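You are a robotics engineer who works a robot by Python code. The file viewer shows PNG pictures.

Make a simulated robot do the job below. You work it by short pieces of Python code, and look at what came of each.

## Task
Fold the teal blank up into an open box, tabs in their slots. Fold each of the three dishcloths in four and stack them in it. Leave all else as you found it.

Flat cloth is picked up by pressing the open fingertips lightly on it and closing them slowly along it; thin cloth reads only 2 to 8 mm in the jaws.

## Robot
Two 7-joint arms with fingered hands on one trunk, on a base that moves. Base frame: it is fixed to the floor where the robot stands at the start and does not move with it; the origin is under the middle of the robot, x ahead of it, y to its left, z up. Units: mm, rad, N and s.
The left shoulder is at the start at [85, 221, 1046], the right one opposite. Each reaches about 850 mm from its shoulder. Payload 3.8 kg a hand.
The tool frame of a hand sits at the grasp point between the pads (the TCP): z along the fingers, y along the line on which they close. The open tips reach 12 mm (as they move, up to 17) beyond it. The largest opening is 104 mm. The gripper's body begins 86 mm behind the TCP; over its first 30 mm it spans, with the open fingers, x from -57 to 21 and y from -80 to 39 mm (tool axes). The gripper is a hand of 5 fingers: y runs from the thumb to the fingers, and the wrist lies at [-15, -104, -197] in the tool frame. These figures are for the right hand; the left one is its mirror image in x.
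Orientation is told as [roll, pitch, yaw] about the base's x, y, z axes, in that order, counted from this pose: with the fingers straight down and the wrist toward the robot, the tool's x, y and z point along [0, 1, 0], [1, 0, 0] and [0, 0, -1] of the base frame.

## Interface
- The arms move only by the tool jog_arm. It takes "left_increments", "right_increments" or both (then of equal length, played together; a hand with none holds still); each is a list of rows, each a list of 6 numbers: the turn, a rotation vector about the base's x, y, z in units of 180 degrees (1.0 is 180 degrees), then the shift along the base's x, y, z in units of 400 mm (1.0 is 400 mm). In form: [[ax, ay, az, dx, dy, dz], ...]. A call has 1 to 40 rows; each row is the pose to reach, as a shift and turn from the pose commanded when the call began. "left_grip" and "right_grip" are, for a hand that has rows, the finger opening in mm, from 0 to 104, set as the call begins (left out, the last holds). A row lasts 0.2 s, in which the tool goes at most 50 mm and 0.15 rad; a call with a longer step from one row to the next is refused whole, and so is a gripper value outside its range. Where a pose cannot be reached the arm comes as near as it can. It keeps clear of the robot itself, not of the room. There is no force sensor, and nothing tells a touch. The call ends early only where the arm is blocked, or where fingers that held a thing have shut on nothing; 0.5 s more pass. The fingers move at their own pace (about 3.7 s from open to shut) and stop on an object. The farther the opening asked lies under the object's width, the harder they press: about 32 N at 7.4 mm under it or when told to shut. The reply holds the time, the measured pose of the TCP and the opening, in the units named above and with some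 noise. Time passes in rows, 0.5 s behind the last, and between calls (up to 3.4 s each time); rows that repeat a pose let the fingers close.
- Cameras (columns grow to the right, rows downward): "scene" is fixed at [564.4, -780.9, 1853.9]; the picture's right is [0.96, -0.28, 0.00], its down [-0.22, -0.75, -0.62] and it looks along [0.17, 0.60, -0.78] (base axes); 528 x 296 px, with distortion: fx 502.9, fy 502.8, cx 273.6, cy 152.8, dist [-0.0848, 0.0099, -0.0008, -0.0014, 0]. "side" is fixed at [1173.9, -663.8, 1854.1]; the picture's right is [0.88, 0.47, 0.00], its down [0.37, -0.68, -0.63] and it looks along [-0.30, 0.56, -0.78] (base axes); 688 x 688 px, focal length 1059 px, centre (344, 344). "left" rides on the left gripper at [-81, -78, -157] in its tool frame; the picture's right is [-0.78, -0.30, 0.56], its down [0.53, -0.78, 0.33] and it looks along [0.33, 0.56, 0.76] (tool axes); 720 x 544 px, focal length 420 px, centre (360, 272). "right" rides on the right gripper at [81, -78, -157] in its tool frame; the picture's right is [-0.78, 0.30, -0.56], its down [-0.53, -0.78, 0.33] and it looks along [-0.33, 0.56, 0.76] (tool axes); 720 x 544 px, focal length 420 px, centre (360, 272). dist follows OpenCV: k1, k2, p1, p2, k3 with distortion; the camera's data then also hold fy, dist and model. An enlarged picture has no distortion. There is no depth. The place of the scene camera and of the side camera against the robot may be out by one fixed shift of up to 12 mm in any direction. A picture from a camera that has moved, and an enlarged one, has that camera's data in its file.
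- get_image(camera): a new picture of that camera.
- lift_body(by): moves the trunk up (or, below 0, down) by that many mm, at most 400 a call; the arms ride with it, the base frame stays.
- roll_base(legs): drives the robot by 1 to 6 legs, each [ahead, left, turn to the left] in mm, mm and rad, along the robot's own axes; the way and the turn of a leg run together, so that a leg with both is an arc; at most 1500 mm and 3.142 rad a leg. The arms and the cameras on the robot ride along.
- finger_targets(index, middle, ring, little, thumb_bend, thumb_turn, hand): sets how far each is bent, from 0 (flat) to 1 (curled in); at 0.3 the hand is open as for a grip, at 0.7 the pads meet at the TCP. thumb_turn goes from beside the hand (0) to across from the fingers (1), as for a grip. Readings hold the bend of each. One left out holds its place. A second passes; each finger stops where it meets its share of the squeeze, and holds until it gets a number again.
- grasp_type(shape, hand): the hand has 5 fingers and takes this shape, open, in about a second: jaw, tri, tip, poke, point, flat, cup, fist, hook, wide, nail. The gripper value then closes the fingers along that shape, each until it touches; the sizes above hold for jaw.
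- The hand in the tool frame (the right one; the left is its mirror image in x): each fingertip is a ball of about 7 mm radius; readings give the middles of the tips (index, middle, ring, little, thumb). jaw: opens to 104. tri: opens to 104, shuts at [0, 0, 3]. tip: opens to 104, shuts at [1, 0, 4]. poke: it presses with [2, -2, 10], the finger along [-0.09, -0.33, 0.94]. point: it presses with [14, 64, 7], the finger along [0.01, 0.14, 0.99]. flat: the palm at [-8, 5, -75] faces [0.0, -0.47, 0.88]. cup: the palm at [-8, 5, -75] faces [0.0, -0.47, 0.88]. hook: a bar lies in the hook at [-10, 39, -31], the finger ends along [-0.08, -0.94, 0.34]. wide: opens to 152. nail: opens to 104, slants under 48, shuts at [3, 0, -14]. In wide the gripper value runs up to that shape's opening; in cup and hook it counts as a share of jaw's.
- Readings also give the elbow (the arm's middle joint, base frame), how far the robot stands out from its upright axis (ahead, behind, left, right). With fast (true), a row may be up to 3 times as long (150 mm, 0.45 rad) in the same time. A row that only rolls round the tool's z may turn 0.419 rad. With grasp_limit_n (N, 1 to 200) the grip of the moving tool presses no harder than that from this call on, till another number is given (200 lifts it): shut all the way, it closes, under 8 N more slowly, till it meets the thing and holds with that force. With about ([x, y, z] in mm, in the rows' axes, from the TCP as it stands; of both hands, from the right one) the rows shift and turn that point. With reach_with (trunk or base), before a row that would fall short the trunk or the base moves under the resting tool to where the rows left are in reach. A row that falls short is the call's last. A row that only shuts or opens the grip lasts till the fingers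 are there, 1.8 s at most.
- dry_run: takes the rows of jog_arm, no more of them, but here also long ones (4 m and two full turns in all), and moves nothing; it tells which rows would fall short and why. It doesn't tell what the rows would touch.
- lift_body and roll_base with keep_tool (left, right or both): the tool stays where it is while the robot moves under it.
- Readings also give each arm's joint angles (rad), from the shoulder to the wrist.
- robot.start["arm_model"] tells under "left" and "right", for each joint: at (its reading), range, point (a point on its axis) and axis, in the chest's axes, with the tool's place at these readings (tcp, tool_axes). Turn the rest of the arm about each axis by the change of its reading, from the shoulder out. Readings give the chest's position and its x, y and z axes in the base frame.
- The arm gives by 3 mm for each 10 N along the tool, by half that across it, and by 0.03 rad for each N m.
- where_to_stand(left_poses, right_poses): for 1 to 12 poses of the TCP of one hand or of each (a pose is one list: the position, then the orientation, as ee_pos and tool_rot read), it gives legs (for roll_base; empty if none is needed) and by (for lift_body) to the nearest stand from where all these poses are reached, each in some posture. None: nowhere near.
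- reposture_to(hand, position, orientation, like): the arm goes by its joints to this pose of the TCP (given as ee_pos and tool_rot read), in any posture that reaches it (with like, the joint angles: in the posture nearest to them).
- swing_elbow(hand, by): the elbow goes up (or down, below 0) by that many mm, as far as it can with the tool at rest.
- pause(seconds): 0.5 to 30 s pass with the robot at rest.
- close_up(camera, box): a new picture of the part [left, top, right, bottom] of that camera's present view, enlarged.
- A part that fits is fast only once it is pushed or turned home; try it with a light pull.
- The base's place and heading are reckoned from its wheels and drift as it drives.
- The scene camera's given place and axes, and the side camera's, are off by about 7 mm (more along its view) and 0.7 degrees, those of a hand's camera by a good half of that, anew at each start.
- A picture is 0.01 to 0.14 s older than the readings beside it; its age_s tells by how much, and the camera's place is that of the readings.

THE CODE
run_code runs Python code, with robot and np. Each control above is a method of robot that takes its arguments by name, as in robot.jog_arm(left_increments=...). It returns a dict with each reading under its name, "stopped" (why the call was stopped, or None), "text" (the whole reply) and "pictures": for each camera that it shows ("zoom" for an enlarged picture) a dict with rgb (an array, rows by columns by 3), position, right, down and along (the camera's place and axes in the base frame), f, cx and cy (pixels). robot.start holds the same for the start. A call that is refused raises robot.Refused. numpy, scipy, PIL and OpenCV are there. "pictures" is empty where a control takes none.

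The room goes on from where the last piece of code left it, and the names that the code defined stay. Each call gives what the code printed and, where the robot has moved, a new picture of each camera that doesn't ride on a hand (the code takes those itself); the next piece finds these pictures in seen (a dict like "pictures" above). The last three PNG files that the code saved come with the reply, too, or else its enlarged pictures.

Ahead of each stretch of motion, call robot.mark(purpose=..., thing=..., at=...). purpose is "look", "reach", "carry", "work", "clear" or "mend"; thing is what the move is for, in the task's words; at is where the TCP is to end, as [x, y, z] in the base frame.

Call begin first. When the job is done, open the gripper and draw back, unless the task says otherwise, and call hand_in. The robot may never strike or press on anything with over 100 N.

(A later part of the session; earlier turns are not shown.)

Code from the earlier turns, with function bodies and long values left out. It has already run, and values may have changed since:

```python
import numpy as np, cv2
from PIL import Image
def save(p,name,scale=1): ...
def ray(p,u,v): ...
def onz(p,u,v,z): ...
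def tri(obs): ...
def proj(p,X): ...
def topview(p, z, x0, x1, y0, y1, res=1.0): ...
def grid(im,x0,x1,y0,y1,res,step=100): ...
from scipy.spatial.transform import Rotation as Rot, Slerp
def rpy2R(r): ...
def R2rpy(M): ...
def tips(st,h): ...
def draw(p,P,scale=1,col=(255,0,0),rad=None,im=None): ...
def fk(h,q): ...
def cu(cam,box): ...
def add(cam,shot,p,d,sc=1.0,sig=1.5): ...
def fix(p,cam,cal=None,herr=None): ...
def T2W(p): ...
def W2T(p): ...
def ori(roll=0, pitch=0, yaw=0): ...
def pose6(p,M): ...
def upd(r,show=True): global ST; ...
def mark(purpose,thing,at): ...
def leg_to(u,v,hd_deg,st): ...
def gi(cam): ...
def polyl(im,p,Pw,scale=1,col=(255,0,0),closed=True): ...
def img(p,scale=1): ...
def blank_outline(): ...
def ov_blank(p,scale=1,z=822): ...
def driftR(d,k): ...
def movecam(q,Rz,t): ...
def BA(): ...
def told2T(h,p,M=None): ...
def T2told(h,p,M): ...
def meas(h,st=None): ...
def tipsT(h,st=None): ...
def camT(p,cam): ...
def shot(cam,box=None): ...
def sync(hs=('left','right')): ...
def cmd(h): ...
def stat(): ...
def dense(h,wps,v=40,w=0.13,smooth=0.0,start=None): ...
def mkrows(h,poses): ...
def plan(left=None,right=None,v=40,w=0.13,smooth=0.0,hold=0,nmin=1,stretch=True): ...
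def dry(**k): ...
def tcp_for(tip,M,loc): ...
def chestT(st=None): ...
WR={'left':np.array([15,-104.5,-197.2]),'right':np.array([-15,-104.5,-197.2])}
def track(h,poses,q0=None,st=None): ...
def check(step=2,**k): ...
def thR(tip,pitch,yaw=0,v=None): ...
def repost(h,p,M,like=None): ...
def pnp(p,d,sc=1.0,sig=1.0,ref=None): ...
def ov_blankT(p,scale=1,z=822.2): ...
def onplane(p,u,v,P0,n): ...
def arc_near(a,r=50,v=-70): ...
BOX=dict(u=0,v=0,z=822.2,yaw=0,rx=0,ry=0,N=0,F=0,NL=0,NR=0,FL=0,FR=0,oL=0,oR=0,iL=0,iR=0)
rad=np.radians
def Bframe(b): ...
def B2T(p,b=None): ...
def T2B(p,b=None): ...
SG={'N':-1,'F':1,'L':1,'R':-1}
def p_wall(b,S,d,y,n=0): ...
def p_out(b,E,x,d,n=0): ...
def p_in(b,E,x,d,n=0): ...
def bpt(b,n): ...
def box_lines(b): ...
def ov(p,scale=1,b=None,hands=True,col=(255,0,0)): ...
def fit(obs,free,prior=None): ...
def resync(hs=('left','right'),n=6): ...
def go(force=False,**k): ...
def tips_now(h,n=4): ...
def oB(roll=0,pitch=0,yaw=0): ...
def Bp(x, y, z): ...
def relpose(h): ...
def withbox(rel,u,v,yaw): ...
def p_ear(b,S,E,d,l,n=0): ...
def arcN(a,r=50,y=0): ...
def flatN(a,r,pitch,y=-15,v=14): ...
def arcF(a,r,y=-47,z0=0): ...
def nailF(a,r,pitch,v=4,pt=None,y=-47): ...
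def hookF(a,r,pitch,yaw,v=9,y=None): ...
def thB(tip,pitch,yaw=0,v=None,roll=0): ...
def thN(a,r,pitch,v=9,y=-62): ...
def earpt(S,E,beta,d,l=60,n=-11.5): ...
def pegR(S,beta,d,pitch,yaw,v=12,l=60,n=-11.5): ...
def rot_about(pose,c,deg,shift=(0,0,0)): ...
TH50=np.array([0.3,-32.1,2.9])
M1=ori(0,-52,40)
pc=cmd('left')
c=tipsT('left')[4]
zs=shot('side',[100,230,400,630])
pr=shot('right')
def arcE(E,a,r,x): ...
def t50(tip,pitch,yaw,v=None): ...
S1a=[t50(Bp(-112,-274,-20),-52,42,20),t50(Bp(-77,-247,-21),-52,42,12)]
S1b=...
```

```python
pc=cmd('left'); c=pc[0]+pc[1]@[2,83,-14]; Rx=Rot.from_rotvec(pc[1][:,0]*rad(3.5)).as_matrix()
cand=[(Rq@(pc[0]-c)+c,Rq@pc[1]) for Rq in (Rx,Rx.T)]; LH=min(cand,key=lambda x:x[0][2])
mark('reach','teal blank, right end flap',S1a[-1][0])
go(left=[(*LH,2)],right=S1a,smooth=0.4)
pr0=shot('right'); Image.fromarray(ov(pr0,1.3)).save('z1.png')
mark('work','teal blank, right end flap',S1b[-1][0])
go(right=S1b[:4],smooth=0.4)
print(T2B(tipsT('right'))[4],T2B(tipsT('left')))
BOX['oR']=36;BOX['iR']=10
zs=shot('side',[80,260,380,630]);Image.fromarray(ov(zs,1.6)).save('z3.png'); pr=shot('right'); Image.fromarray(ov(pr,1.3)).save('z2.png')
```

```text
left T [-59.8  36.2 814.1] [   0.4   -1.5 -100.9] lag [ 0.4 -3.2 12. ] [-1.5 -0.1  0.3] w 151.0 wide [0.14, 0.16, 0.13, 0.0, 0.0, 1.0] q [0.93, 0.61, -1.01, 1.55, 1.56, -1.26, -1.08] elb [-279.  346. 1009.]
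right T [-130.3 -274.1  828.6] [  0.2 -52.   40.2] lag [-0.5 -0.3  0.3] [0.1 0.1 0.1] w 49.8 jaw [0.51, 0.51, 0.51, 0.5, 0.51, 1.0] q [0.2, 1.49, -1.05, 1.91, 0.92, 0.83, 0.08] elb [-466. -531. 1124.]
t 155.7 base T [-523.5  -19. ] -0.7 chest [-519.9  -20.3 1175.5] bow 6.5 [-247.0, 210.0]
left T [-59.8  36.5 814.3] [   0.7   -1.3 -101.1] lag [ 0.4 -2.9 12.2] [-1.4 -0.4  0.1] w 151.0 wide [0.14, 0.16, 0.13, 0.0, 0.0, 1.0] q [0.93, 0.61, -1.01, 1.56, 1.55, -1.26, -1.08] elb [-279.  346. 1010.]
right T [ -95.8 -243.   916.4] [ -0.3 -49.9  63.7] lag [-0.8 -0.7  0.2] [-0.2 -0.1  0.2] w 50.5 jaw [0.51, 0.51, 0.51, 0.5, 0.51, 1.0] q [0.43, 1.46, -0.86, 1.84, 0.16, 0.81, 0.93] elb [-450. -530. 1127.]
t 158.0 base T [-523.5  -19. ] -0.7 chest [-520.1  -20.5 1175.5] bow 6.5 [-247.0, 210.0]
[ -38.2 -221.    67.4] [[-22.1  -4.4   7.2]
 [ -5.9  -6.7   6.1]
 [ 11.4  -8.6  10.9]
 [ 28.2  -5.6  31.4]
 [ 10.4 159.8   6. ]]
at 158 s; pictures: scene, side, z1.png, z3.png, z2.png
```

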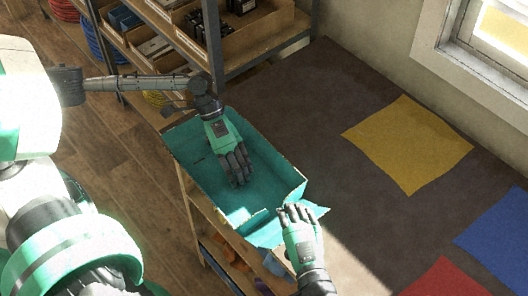

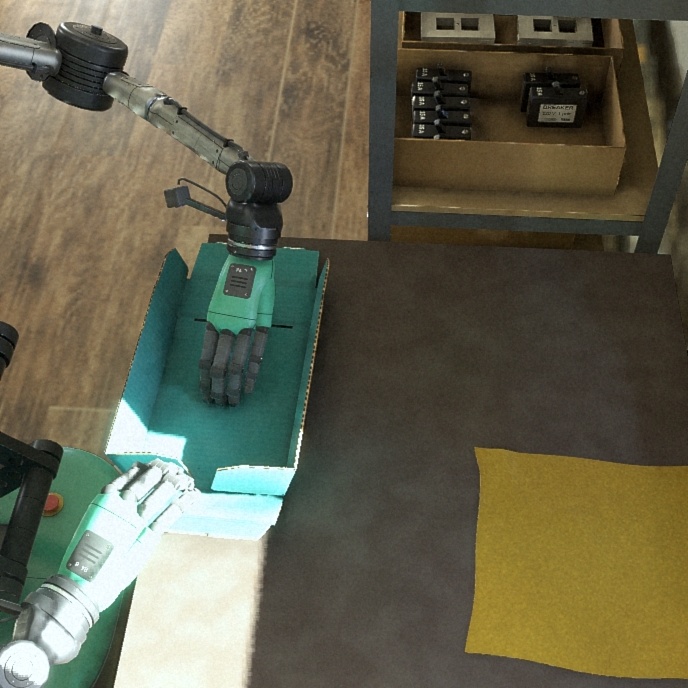

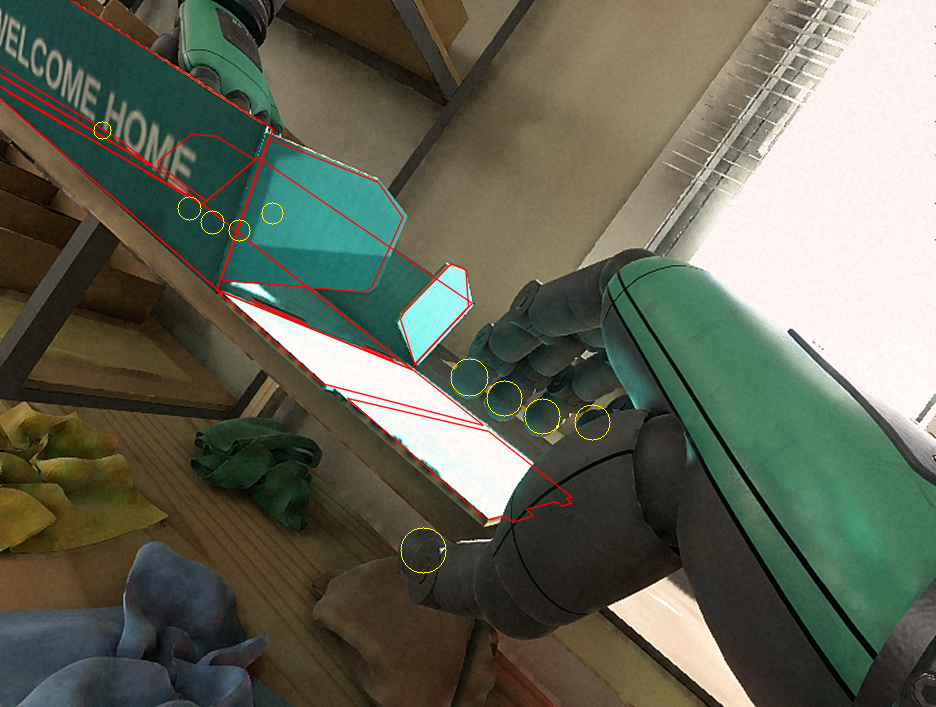

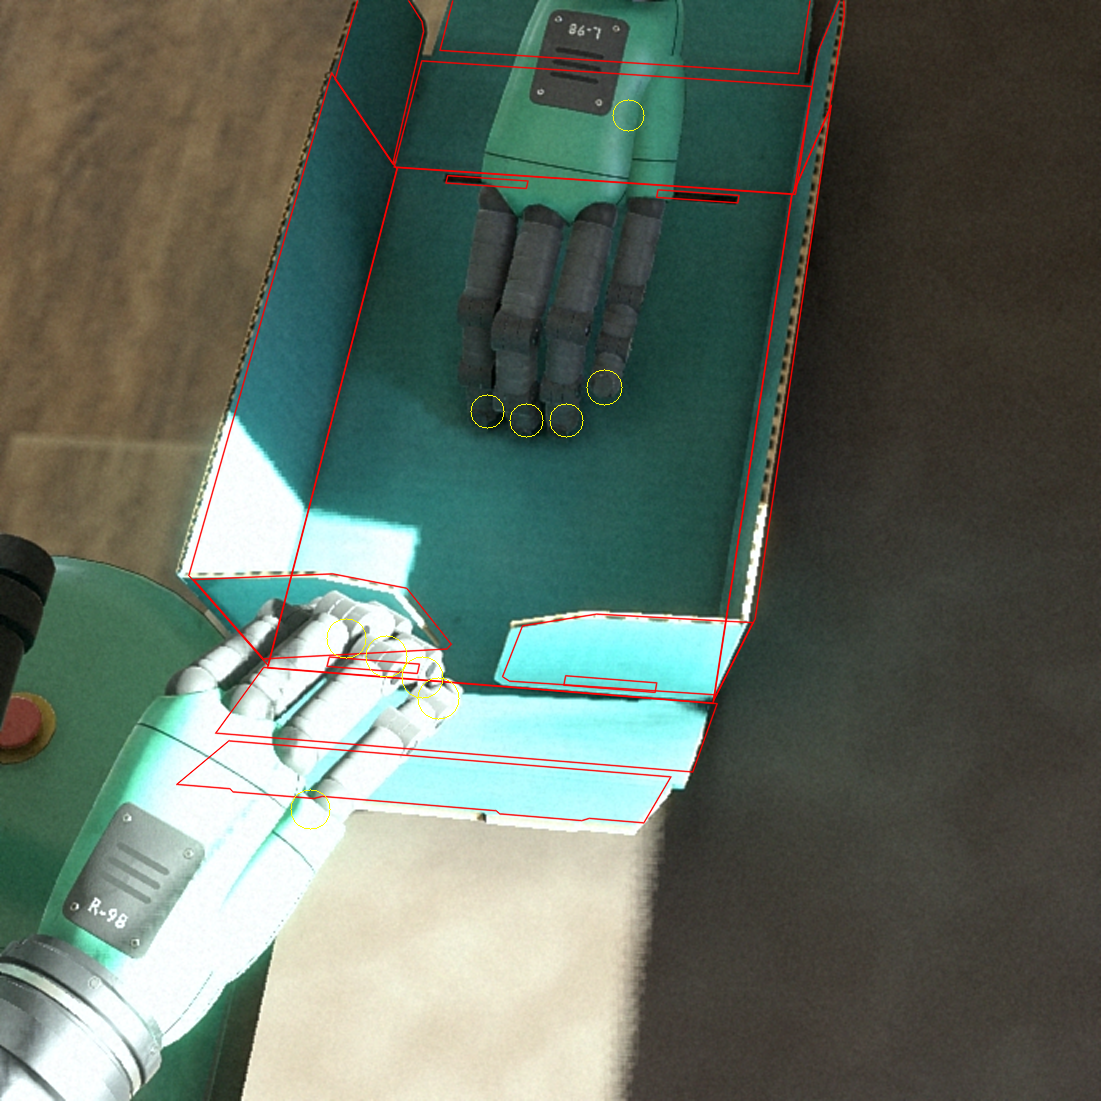

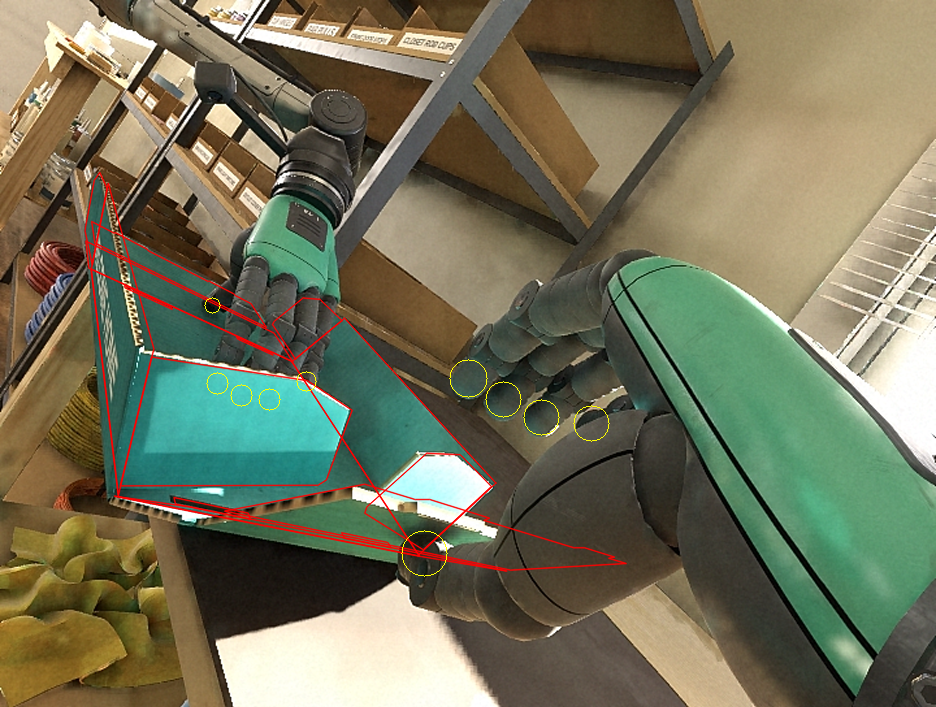

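```python
go(right=S1b[4:],smooth=0.4)
print(T2B(tipsT('right'))[4])
BOX['oR']=70;BOX['iR']=28
zs=shot('side',[80,260,380,630]);Image.fromarray(ov(zs,1.6)).save('z3.png'); pr=shot('right'); Image.fromarray(ov(pr,1.3)).save('z2.png'); pl=shot('left'); Image.fromarray(ov(pl,1.3)).save('z1.png')
```

```text
left T [-60.1  36.8 814.2] [   0.7   -1.3 -101.3] lag [ 0.1 -2.6 12.1] [-1.4 -0.4 -0.1] w 151.0 wide [0.14, 0.16, 0.13, 0.0, 0.0, 1.0] q [0.93, 0.61, -1.01, 1.56, 1.55, -1.26, -1.09] elb [-279.  346. 1009.]
right T [ -74.2 -170.1  958.3] [  0.  -43.9  86.2] lag [-0.5 -1.   0.2] [-0.1  0.  -0.1] w 49.5 jaw [0.51, 0.51, 0.51, 0.5, 0.52, 1.0] q [0.86, 1.14, -0.94, 1.67, -0.45, 1.06, 1.53] elb [-374. -498. 1076.]
t 159.8 base T [-523.5  -19. ] -0.7 chest [-520.2  -20.3 1175.5] bow 6.5 [-247.0, 210.0]
[ -11.8 -151.7  111.4]
at 160 s; pictures: scene, side, z3.png, z2.png, z1.png
```

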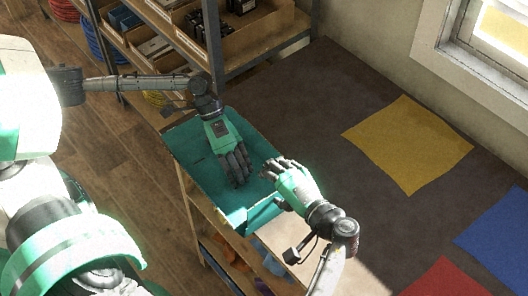

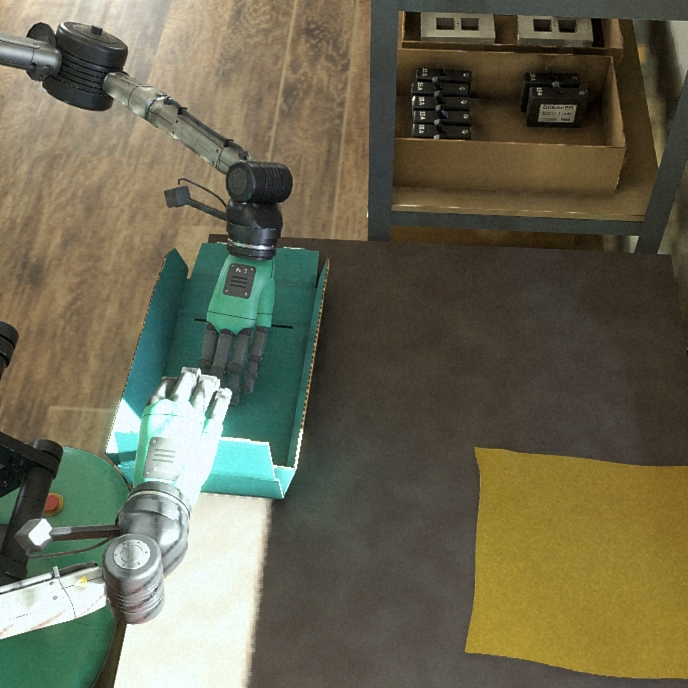

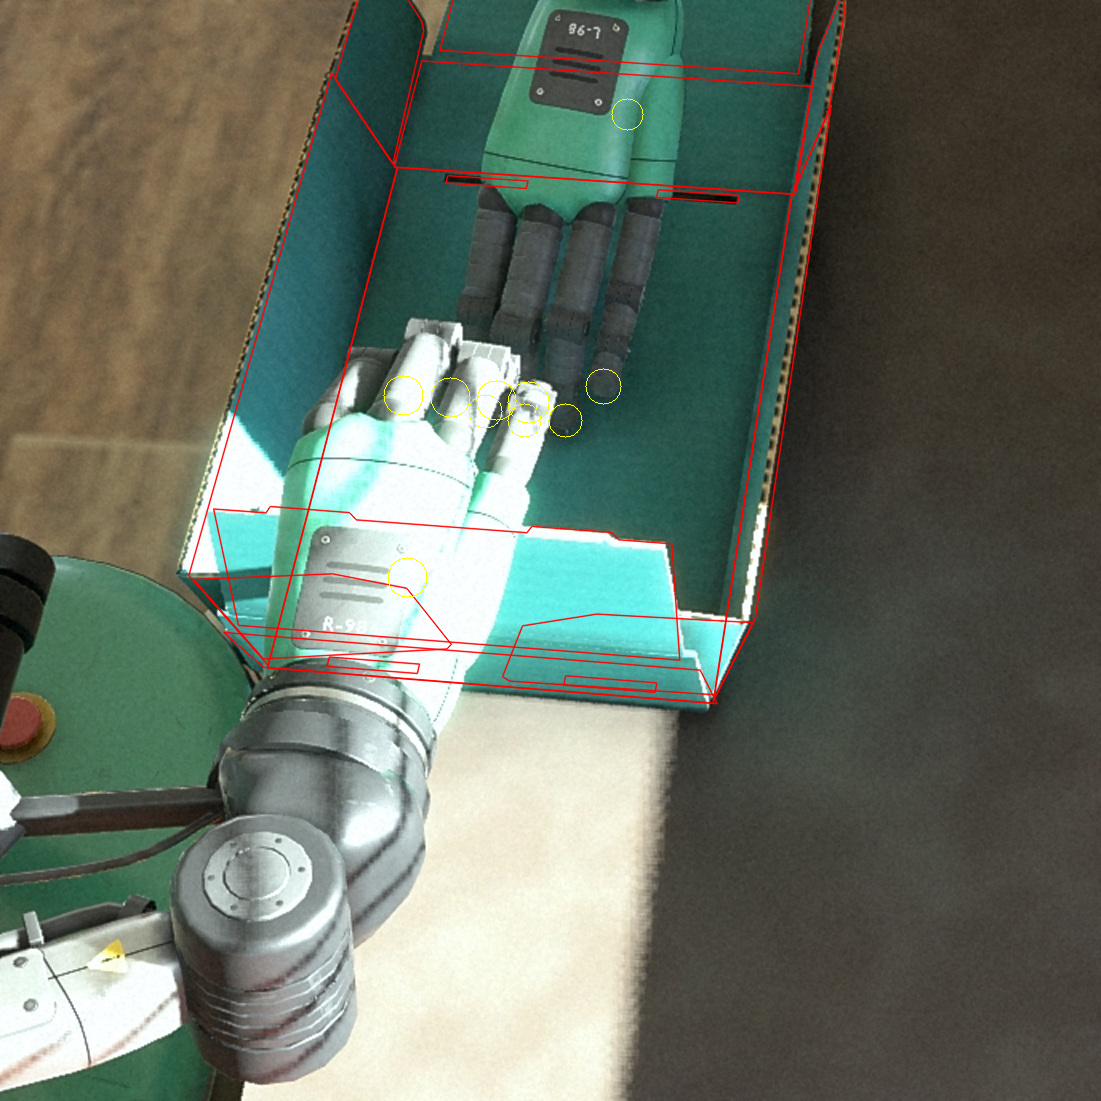

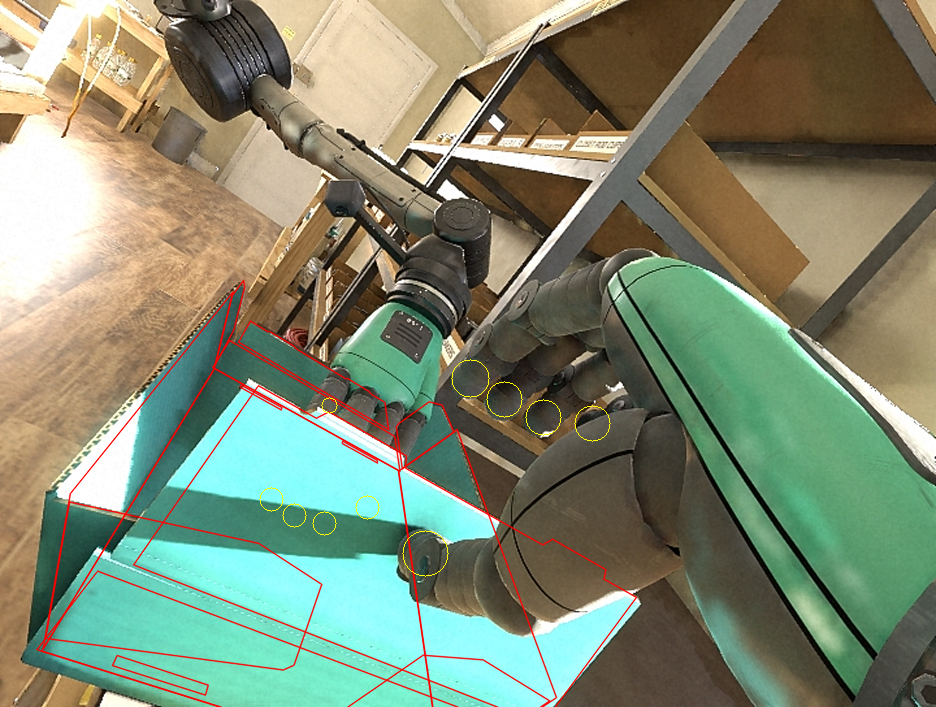

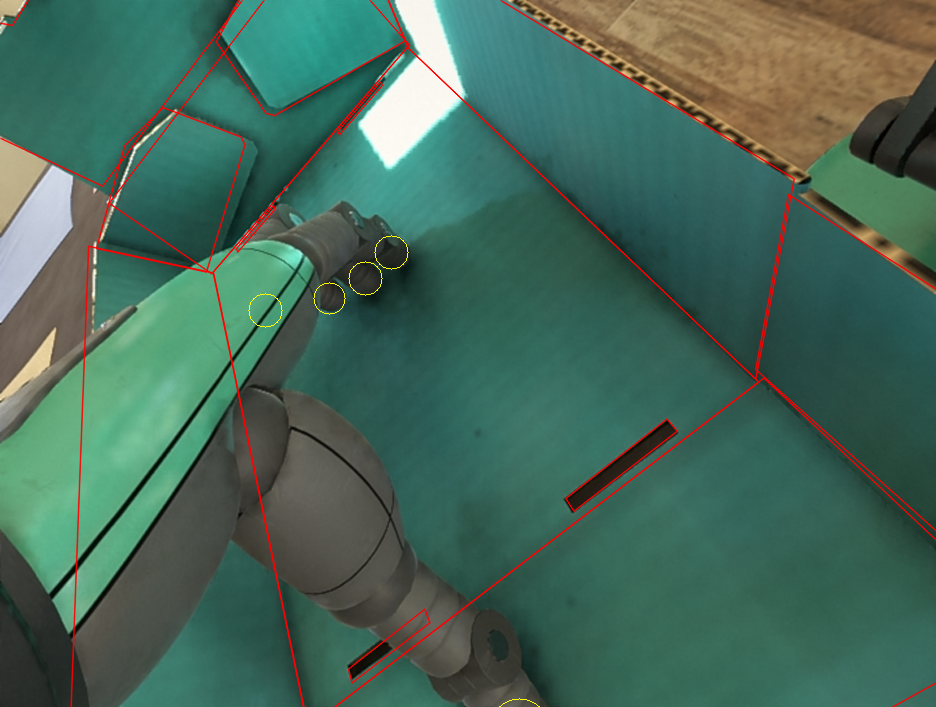

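```python
def MIDw(w): return np.array([-11.2,w/2+7,4.1])
def THw(w): return np.array([0.2,-(w/2+7.3),2.8])
def fpose(tip,pitch,w,v=None,yaw=90): M=oB(0,pitch,yaw); return (tcp_for(tip,M,MIDw(w)),M)+((v,) if v else ())
def inpt(E,c,i,d,x=0,n=-10):
    b=dict(BOX); b['o'+E]=c; b['i'+E]=i; return Bp(*p_in(b,E,x,d,n))
RW=[t50(arcE('R',60,114,-12),-44,89,14),t50(arcE('R',42,115,-12),-44,90,10),t50(arcE('R',32,120,-12),-44,90,10),fpose(Bp(0,-222,128),-44,50,22),fpose(Bp(0,-258,112),-45,50,22),fpose(Bp(0,-252,72),-45,50,18)]
mark('reach','teal blank, right end flap',RW[-1][0])
go(right=RW,smooth=0.4)
BOX['oR']=40;BOX['iR']=8
print(T2B(tipsT('right')))
zs=shot('side',[80,260,380,630]);Image.fromarray(ov(zs,1.6)).save('z3.png'); pr=shot('right'); Image.fromarray(ov(pr,1.3)).save('z2.png'); pl=shot('left'); Image.fromarray(ov(pl,1.3)).save('z1.png')
```

```text
left T [-60.   36.8 813.9] [   0.6   -1.2 -101.2] lag [ 0.2 -2.5 11.8] [-1.3 -0.3 -0. ] w 151.0 wide [0.14, 0.16, 0.13, 0.0, 0.0, 1.0] q [0.93, 0.61, -1.01, 1.56, 1.55, -1.26, -1.08] elb [-279.  346. 1010.]
right T [ -78.7 -317.2  874.4] [  0. -45.  88.] lag [-0.2  0.2 -0.1] [ 0.  -0.  -0.3] w 50.0 jaw [0.51, 0.51, 0.51, 0.5, 0.51, 1.0] q [0.79, 1.08, -0.93, 1.12, -0.41, 1.54, 1.24] elb [-371. -488. 1057.]
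t 163.2 base T [-523.5  -19. ] -0.7 chest [-519.8  -20.3 1175.5] bow 6.6 [-247.0, 210.0]
[[ -17.3 -252.8   71.4]
 [  -0.7 -252.3   72.2]
 [  16.3 -254.1   75.3]
 [  30.1 -261.3   85.6]
 [ -11.1 -298.3   27.1]]
at 163 s; pictures: scene, side, z3.png, z2.png, z1.png
```

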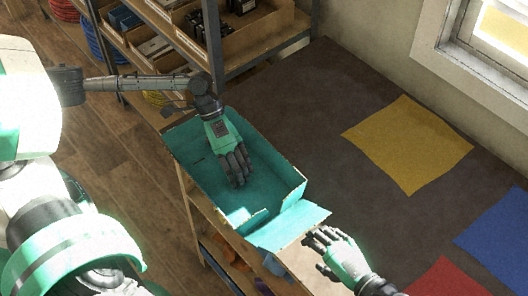

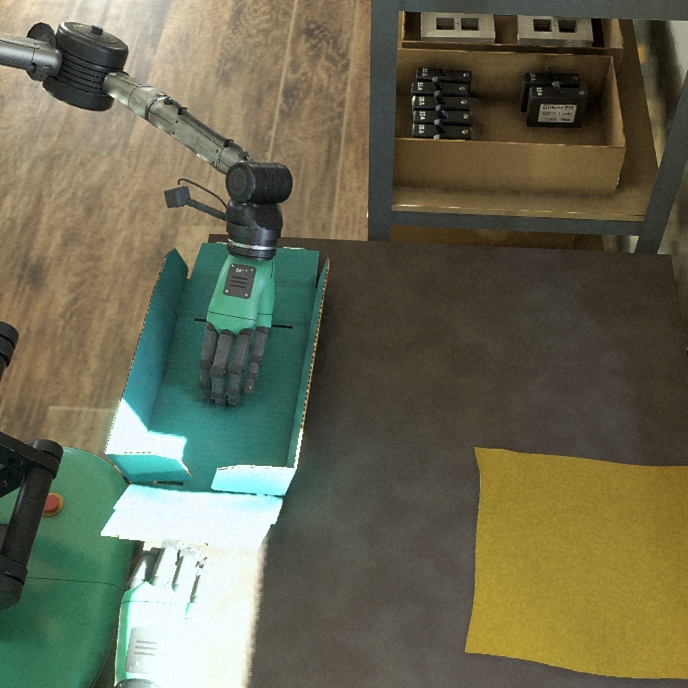

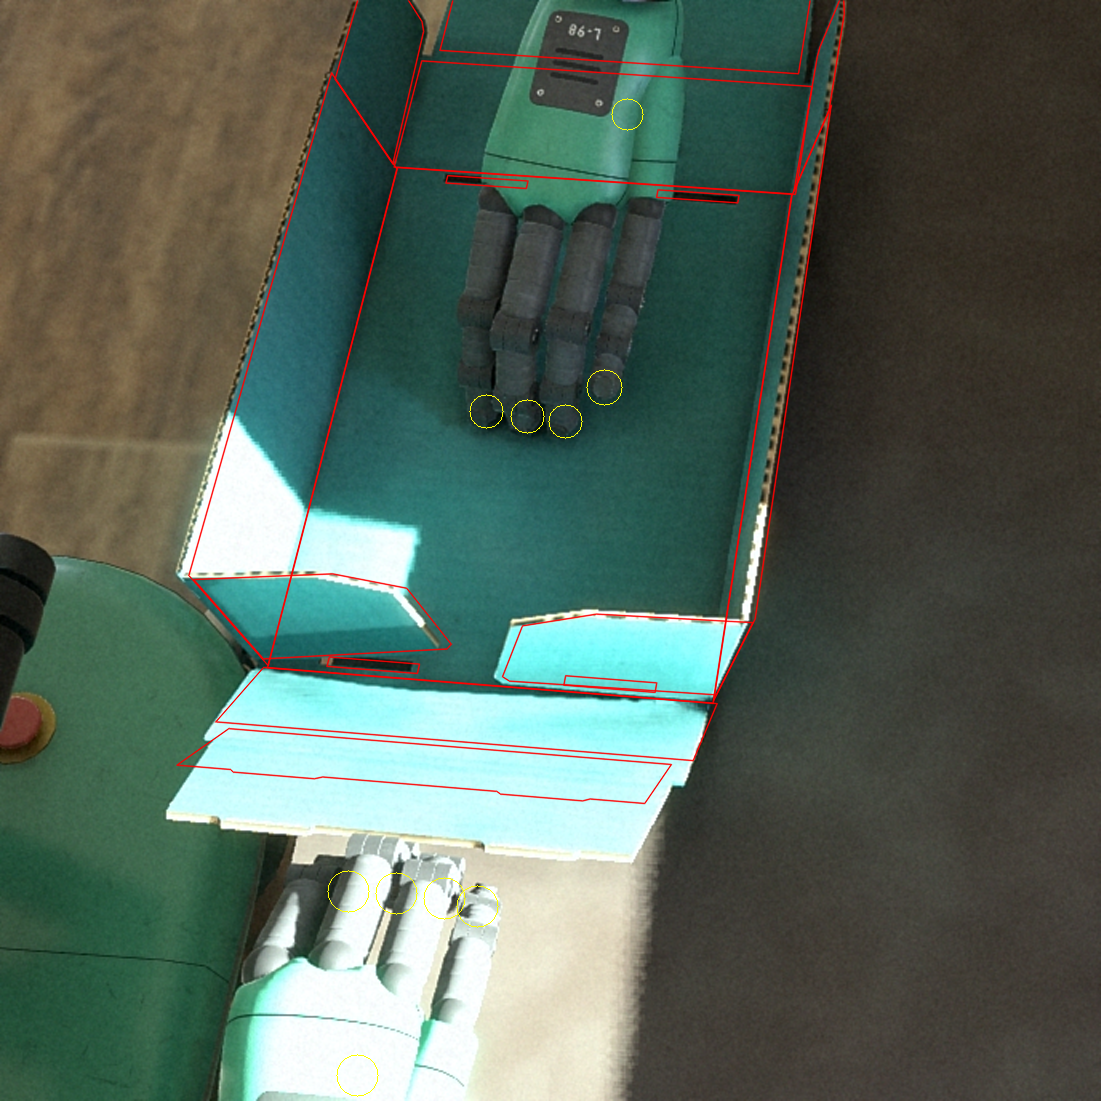

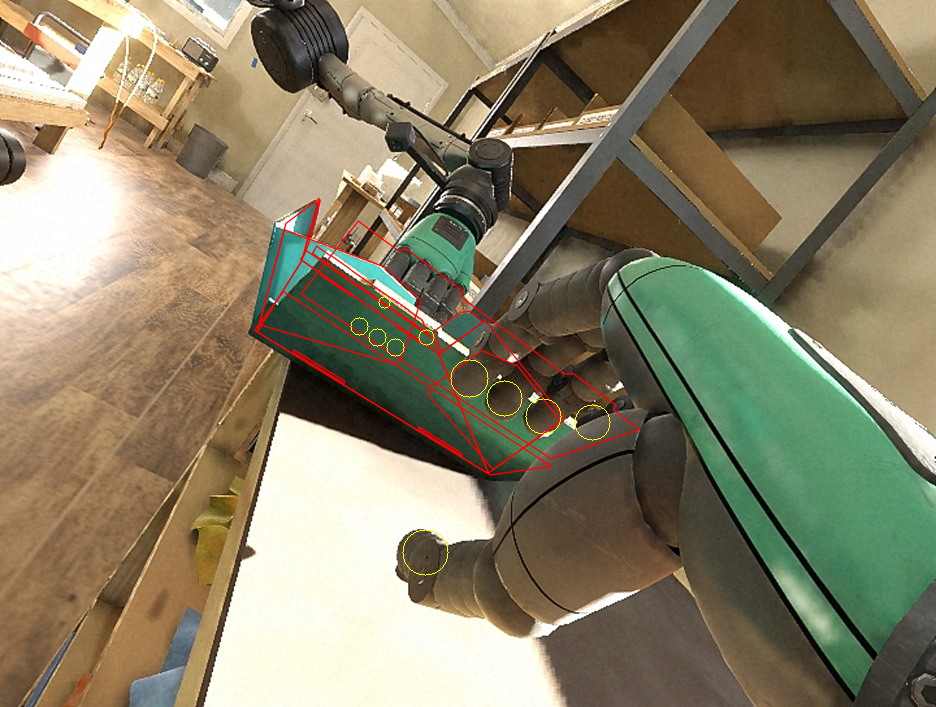

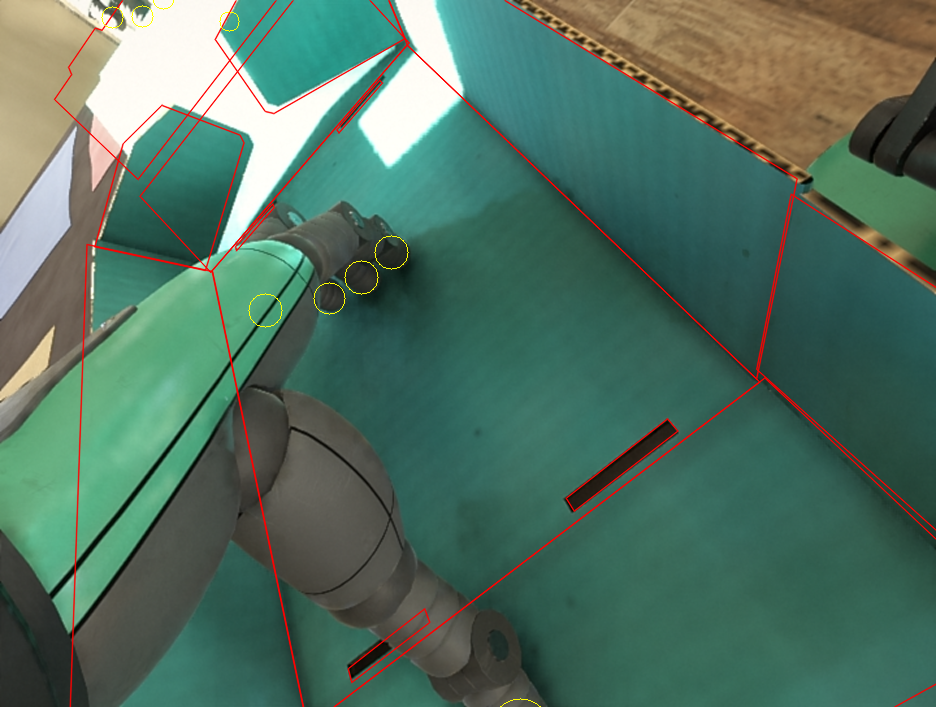

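```python
import inspect
print(BOX)
print(stat())
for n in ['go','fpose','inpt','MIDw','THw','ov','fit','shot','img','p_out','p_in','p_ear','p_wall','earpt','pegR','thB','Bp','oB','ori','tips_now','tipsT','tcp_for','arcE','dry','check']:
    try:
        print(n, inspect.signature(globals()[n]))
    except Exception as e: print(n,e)
ps=shot('side',[80,260,380,630]); pl=shot('left'); pr=shot('right')
ov(ps,1.6).save('a.png'); ov(pl,1.3).save('b.png'); ov(pr,1.3).save('c.png')
```

```text
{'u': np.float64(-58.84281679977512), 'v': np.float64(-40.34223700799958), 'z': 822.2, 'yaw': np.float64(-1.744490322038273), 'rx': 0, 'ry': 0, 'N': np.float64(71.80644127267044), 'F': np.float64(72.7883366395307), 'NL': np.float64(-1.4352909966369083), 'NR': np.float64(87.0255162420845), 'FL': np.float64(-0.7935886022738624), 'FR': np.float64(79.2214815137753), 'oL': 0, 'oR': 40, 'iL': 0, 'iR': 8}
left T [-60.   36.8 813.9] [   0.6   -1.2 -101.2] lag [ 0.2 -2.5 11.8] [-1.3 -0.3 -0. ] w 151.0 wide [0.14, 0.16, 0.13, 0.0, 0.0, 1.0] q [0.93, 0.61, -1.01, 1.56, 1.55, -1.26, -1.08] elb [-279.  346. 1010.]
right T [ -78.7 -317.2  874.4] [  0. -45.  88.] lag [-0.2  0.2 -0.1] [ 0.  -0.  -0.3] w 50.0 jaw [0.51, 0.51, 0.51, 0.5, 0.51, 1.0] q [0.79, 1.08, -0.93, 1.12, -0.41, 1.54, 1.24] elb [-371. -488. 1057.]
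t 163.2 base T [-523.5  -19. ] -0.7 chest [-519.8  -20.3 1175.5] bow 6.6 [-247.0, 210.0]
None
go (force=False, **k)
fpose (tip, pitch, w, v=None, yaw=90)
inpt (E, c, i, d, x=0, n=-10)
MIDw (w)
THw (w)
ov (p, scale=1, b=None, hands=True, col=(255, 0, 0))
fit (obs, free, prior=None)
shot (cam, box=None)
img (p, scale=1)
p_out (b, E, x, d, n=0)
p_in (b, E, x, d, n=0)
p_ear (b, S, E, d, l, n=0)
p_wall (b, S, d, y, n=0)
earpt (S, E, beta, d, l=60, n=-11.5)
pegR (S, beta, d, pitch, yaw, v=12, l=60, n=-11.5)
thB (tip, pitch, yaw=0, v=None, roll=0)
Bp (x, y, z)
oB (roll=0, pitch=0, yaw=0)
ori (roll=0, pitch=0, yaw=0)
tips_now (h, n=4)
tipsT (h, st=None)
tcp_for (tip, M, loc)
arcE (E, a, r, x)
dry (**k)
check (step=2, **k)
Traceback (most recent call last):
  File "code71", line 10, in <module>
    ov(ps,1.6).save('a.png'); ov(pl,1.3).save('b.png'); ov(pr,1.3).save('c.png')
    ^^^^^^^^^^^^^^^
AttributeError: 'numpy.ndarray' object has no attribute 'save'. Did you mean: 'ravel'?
at 163 s; pictures: 298_zoom.png
```

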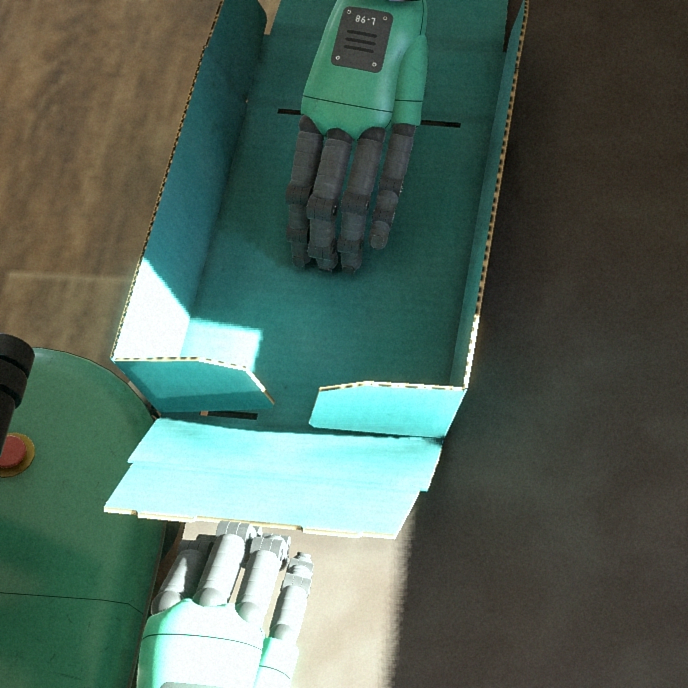

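```python
import cv2
from PIL import Image
def sv(a,name): Image.fromarray(np.asarray(a).astype(np.uint8)).save(name)
sv(ov(ps,1.6),'a.png'); sv(ov(pl,1.3),'b.png'); sv(ov(pr,1.3),'c.png')
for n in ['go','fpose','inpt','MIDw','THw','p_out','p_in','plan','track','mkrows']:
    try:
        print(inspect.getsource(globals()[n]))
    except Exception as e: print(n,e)
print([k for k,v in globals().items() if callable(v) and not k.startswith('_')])
```

```text
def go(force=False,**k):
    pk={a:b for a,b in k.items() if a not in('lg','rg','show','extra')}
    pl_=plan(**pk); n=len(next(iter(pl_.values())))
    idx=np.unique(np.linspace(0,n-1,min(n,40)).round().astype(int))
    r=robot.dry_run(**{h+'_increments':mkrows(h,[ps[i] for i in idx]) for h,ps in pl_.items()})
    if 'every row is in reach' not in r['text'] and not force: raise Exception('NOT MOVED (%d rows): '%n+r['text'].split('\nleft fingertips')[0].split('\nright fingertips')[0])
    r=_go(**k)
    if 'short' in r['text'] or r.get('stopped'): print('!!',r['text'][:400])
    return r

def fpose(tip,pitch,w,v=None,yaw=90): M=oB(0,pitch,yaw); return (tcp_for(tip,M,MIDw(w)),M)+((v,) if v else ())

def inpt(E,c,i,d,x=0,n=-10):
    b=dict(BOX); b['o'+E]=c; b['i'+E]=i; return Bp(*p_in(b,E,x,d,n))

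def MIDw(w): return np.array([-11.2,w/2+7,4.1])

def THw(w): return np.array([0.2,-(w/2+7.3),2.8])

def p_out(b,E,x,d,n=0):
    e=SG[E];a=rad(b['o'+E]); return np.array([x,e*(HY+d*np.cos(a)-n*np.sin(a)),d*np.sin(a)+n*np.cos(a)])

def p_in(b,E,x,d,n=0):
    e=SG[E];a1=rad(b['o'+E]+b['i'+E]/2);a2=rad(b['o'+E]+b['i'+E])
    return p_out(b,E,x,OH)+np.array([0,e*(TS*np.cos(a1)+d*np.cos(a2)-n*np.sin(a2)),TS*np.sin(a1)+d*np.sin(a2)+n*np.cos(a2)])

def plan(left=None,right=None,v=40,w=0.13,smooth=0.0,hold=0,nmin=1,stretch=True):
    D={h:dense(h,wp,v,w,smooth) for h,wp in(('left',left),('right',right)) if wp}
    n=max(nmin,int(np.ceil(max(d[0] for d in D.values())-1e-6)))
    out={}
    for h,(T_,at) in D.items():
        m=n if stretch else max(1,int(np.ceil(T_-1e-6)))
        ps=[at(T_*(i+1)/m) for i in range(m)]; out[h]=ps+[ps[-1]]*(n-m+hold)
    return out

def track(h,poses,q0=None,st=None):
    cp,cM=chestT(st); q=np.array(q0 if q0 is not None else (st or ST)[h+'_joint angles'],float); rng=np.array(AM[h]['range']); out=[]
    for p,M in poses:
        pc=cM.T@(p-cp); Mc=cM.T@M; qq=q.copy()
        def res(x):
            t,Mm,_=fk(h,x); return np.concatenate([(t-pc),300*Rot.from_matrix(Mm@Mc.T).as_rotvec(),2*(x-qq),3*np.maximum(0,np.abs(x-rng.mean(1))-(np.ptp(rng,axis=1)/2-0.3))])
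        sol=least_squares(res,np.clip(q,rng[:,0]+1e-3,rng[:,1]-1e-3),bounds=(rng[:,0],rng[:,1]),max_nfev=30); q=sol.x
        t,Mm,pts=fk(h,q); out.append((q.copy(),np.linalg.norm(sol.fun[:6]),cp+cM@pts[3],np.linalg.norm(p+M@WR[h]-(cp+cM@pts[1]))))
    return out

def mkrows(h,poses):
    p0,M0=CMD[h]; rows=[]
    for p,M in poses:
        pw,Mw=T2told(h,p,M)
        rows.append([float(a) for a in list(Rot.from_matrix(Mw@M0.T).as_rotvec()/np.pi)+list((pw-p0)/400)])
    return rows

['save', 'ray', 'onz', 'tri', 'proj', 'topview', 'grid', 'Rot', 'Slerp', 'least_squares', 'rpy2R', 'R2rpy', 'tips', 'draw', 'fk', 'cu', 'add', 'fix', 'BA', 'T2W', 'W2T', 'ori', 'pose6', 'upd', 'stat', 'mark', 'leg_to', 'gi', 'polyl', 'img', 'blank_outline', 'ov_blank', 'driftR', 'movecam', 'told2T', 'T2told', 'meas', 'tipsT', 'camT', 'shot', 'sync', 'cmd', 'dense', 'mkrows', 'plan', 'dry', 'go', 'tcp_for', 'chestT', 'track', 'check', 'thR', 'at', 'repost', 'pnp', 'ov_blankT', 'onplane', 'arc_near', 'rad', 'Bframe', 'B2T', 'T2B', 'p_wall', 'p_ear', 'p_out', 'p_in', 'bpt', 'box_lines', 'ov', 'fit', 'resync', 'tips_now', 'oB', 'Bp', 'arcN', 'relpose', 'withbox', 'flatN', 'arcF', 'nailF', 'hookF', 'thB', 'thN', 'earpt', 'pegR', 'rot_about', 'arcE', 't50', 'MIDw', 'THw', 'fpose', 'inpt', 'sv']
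at 163 s; pictures: a.png, b.png, c.png
```

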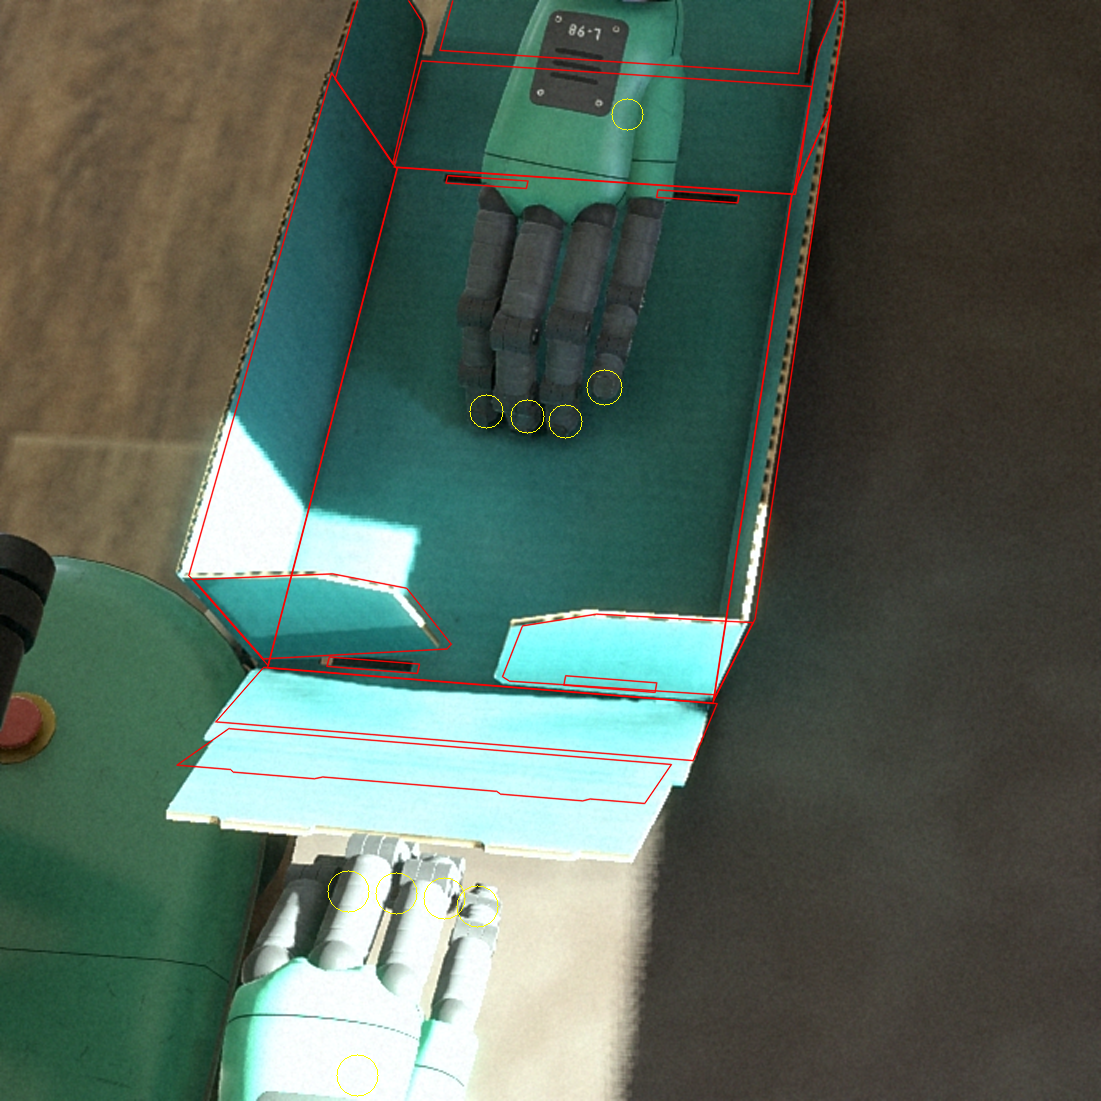

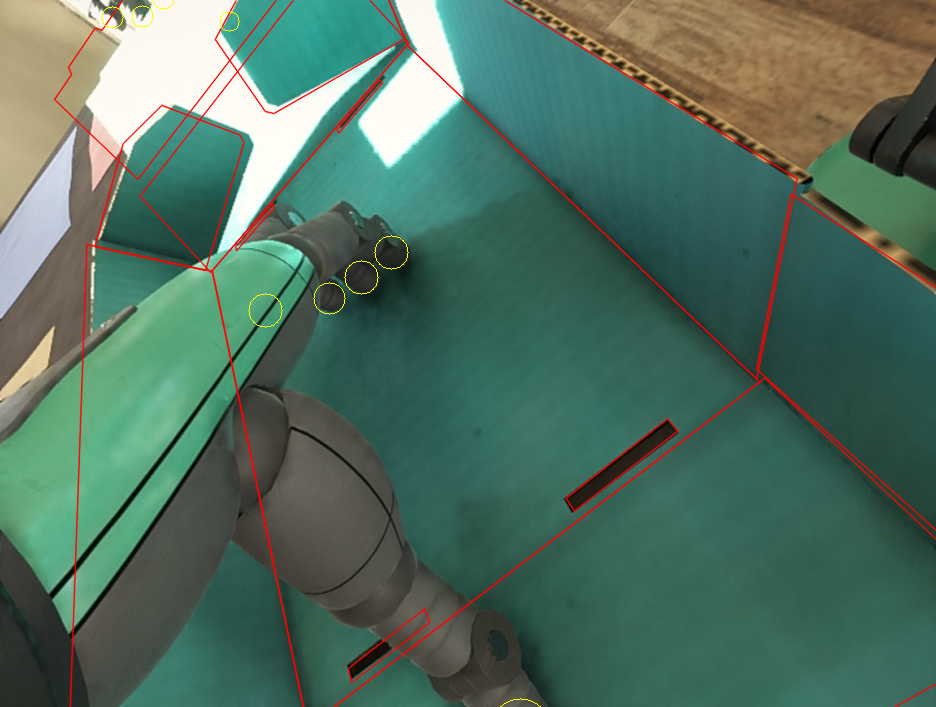

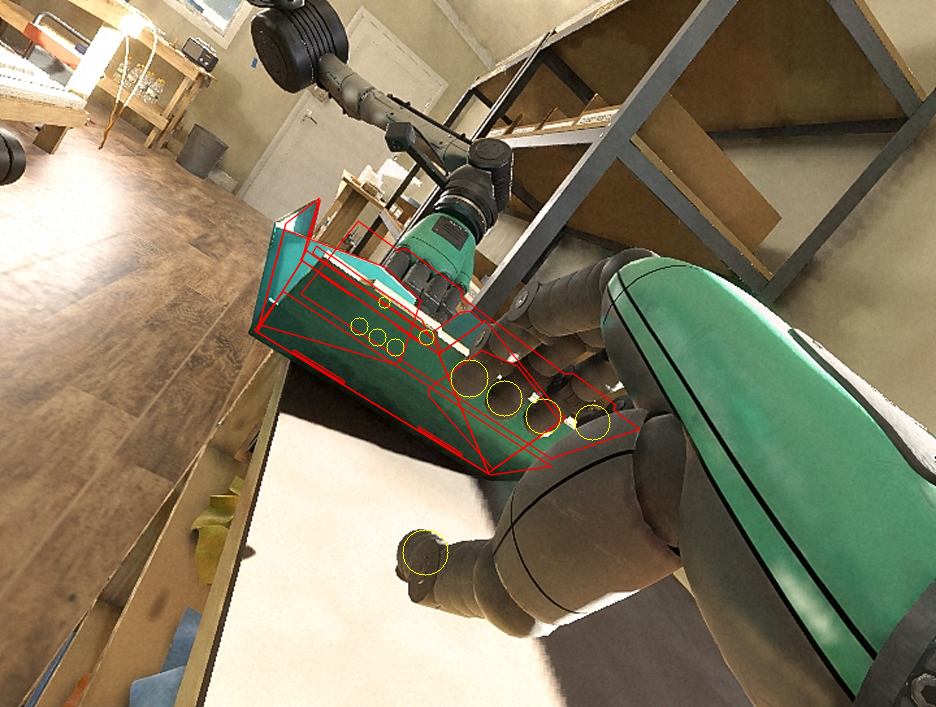

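```python
fit([(ps,1.6,{'innerNR':(166,815),'innerFR':(633,857),'outerNR':(204,738),'outerFR':(688,784),'wallNR':(180,574),'wallFR':(748,618)})],['oR','iR','N','F'],prior={'iR':(1,3)})
print(bpt(BOX,'innerNR'),bpt(BOX,'outerNR'))
print(T2B(tipsT('right')[1]) if True else 0)
for t in tipsT('right'): print(np.round(T2B(t),1))
for c,i,d,p,w in [(BOX['oR'],BOX['iR'],56,-45,50),(45,8,50,-45,55),(55,15,48,-45,60),(72,26,46,-45,60),(88,45,44,-40,60),(90,70,42,-35,60),(90,90,42,-29,60),(90,115,42,-13,53),(90,140,42,0,43),(90,160,42,0,30),(90,180,42,0,14)]:
    tip=inpt('R',c,i,d); P,M=fpose(tip,p,w)
    print(c,i,'tip',np.round(T2B(tip)),'thumb',np.round(T2B(P+M@THw(w))),'tcp',np.round(T2B(P)),'wrist',np.round(T2B(P+M@WR['right'])), 'palm',np.round(T2B(P+M@np.array([-8,5,-75]))))
```

```text
{'oR': 34.5, 'iR': 2.7, 'N': 68.6, 'F': 75.0} rms 1.79 [('innerNR', np.float64(3.4)), ('innerFR', np.float64(3.0)), ('outerNR', np.float64(3.5))]
[ -80.6 -233.4   77.1] [ -87.5 -180.1   36.8]
[  -0.7 -252.3   72.2]
[ -17.3 -252.8   71.4]
[  -0.7 -252.3   72.2]
[  16.3 -254.1   75.3]
[  30.1 -261.3   85.6]
[ -11.1 -298.3   27.1]
34.47404896261872 2.66581777175911 tip [   0. -234.   65.] thumb [ -11. -281.   21.] tcp [ -11. -260.   46.] wrist [   4. -473.  111.] palm [  -3. -309.  102.]
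45 8 tip [   0. -213.   83.] thumb [ -11. -263.   35.] tcp [ -11. -241.   62.] wrist [   4. -454.  127.] palm [  -3. -290.  118.]
55 15 tip [  -0. -191.   99.] thumb [ -11. -245.   47.] tcp [ -11. -220.   76.] wrist [   4. -434.  141.] palm [  -3. -270.  132.]
72 26 tip [  -0. -150.  113.] thumb [ -11. -203.   62.] tcp [ -11. -179.   90.] wrist [   4. -392.  156.] palm [  -3. -228.  147.]
88 45 tip [   0. -104.  108.] thumb [ -11. -161.   61.] tcp [ -11. -135.   87.] wrist [   4. -341.  171.] palm [  -3. -179.  148.]
90 70 tip [ -0. -86.  92.] thumb [ -11. -148.   50.] tcp [ -11. -119.   74.] wrist [   4. -318.  176.] palm [  -3. -158.  138.]
90 90 tip [  0. -80.  77.] thumb [ -11. -145.   43.] tcp [ -11. -114.   63.] wrist [   4. -301.  185.] palm [  -3. -146.  131.]
90 115 tip [  0. -78.  58.] thumb [ -11. -144.   44.] tcp [ -11. -112.   54.] wrist [   4. -258.  223.] palm [  -3. -124.  128.]
90 140 tip [ -0. -85.  39.] thumb [ -11. -143.   40.] tcp [ -11. -114.   43.] wrist [   4. -218.  240.] palm [  -3. -109.  118.]
90 160 tip [  0. -96.  28.] thumb [ -11. -140.   29.] tcp [ -11. -118.   32.] wrist [   4. -222.  229.] palm [  -3. -113.  107.]
90 180 tip [  -0. -110.   20.] thumb [ -11. -138.   22.] tcp [ -11. -123.   25.] wrist [   4. -228.  222.] palm [  -3. -118.  100.]
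at 163 s; pictures: none, as the robot has not moved
```

```python
z=shot('right',[300,160,540,400]); sv(ov(z,1.5),'a.png')
print(z['rgb'].shape)
P,M=meas('right')
for nm,uv in dict(tip=(468,378),DIP=(480,338),PIP=(522,300),MCP=(625,275)).items():
    for xo in (6,12):
        X=onplane(pr,uv[0]/1.3,uv[1]/1.3,P+M@np.array([xo,0,0]),M[:,0]); print(nm,xo,np.round((X-P)@M),np.round(T2B(X)))
```

```text
(544, 720, 3)
tip 6 [ 6. 31.  5.] [ -17. -252.   71.]
tip 12 [12. 22. -8.] [ -23. -267.   74.]
DIP 6 [ 6. 52.  8.] [ -17. -235.   84.]
DIP 12 [12. 42. -6.] [ -23. -252.   86.]
PIP 6 [  6.  60. -16.] [ -17. -246.  106.]
PIP 12 [ 12.  49. -27.] [ -23. -262.  106.]
MCP 6 [  6.  40. -69.] [ -18. -298.  129.]
MCP 12 [ 12.  31. -76.] [ -24. -309.  128.]
at 163 s; pictures: a.png
```

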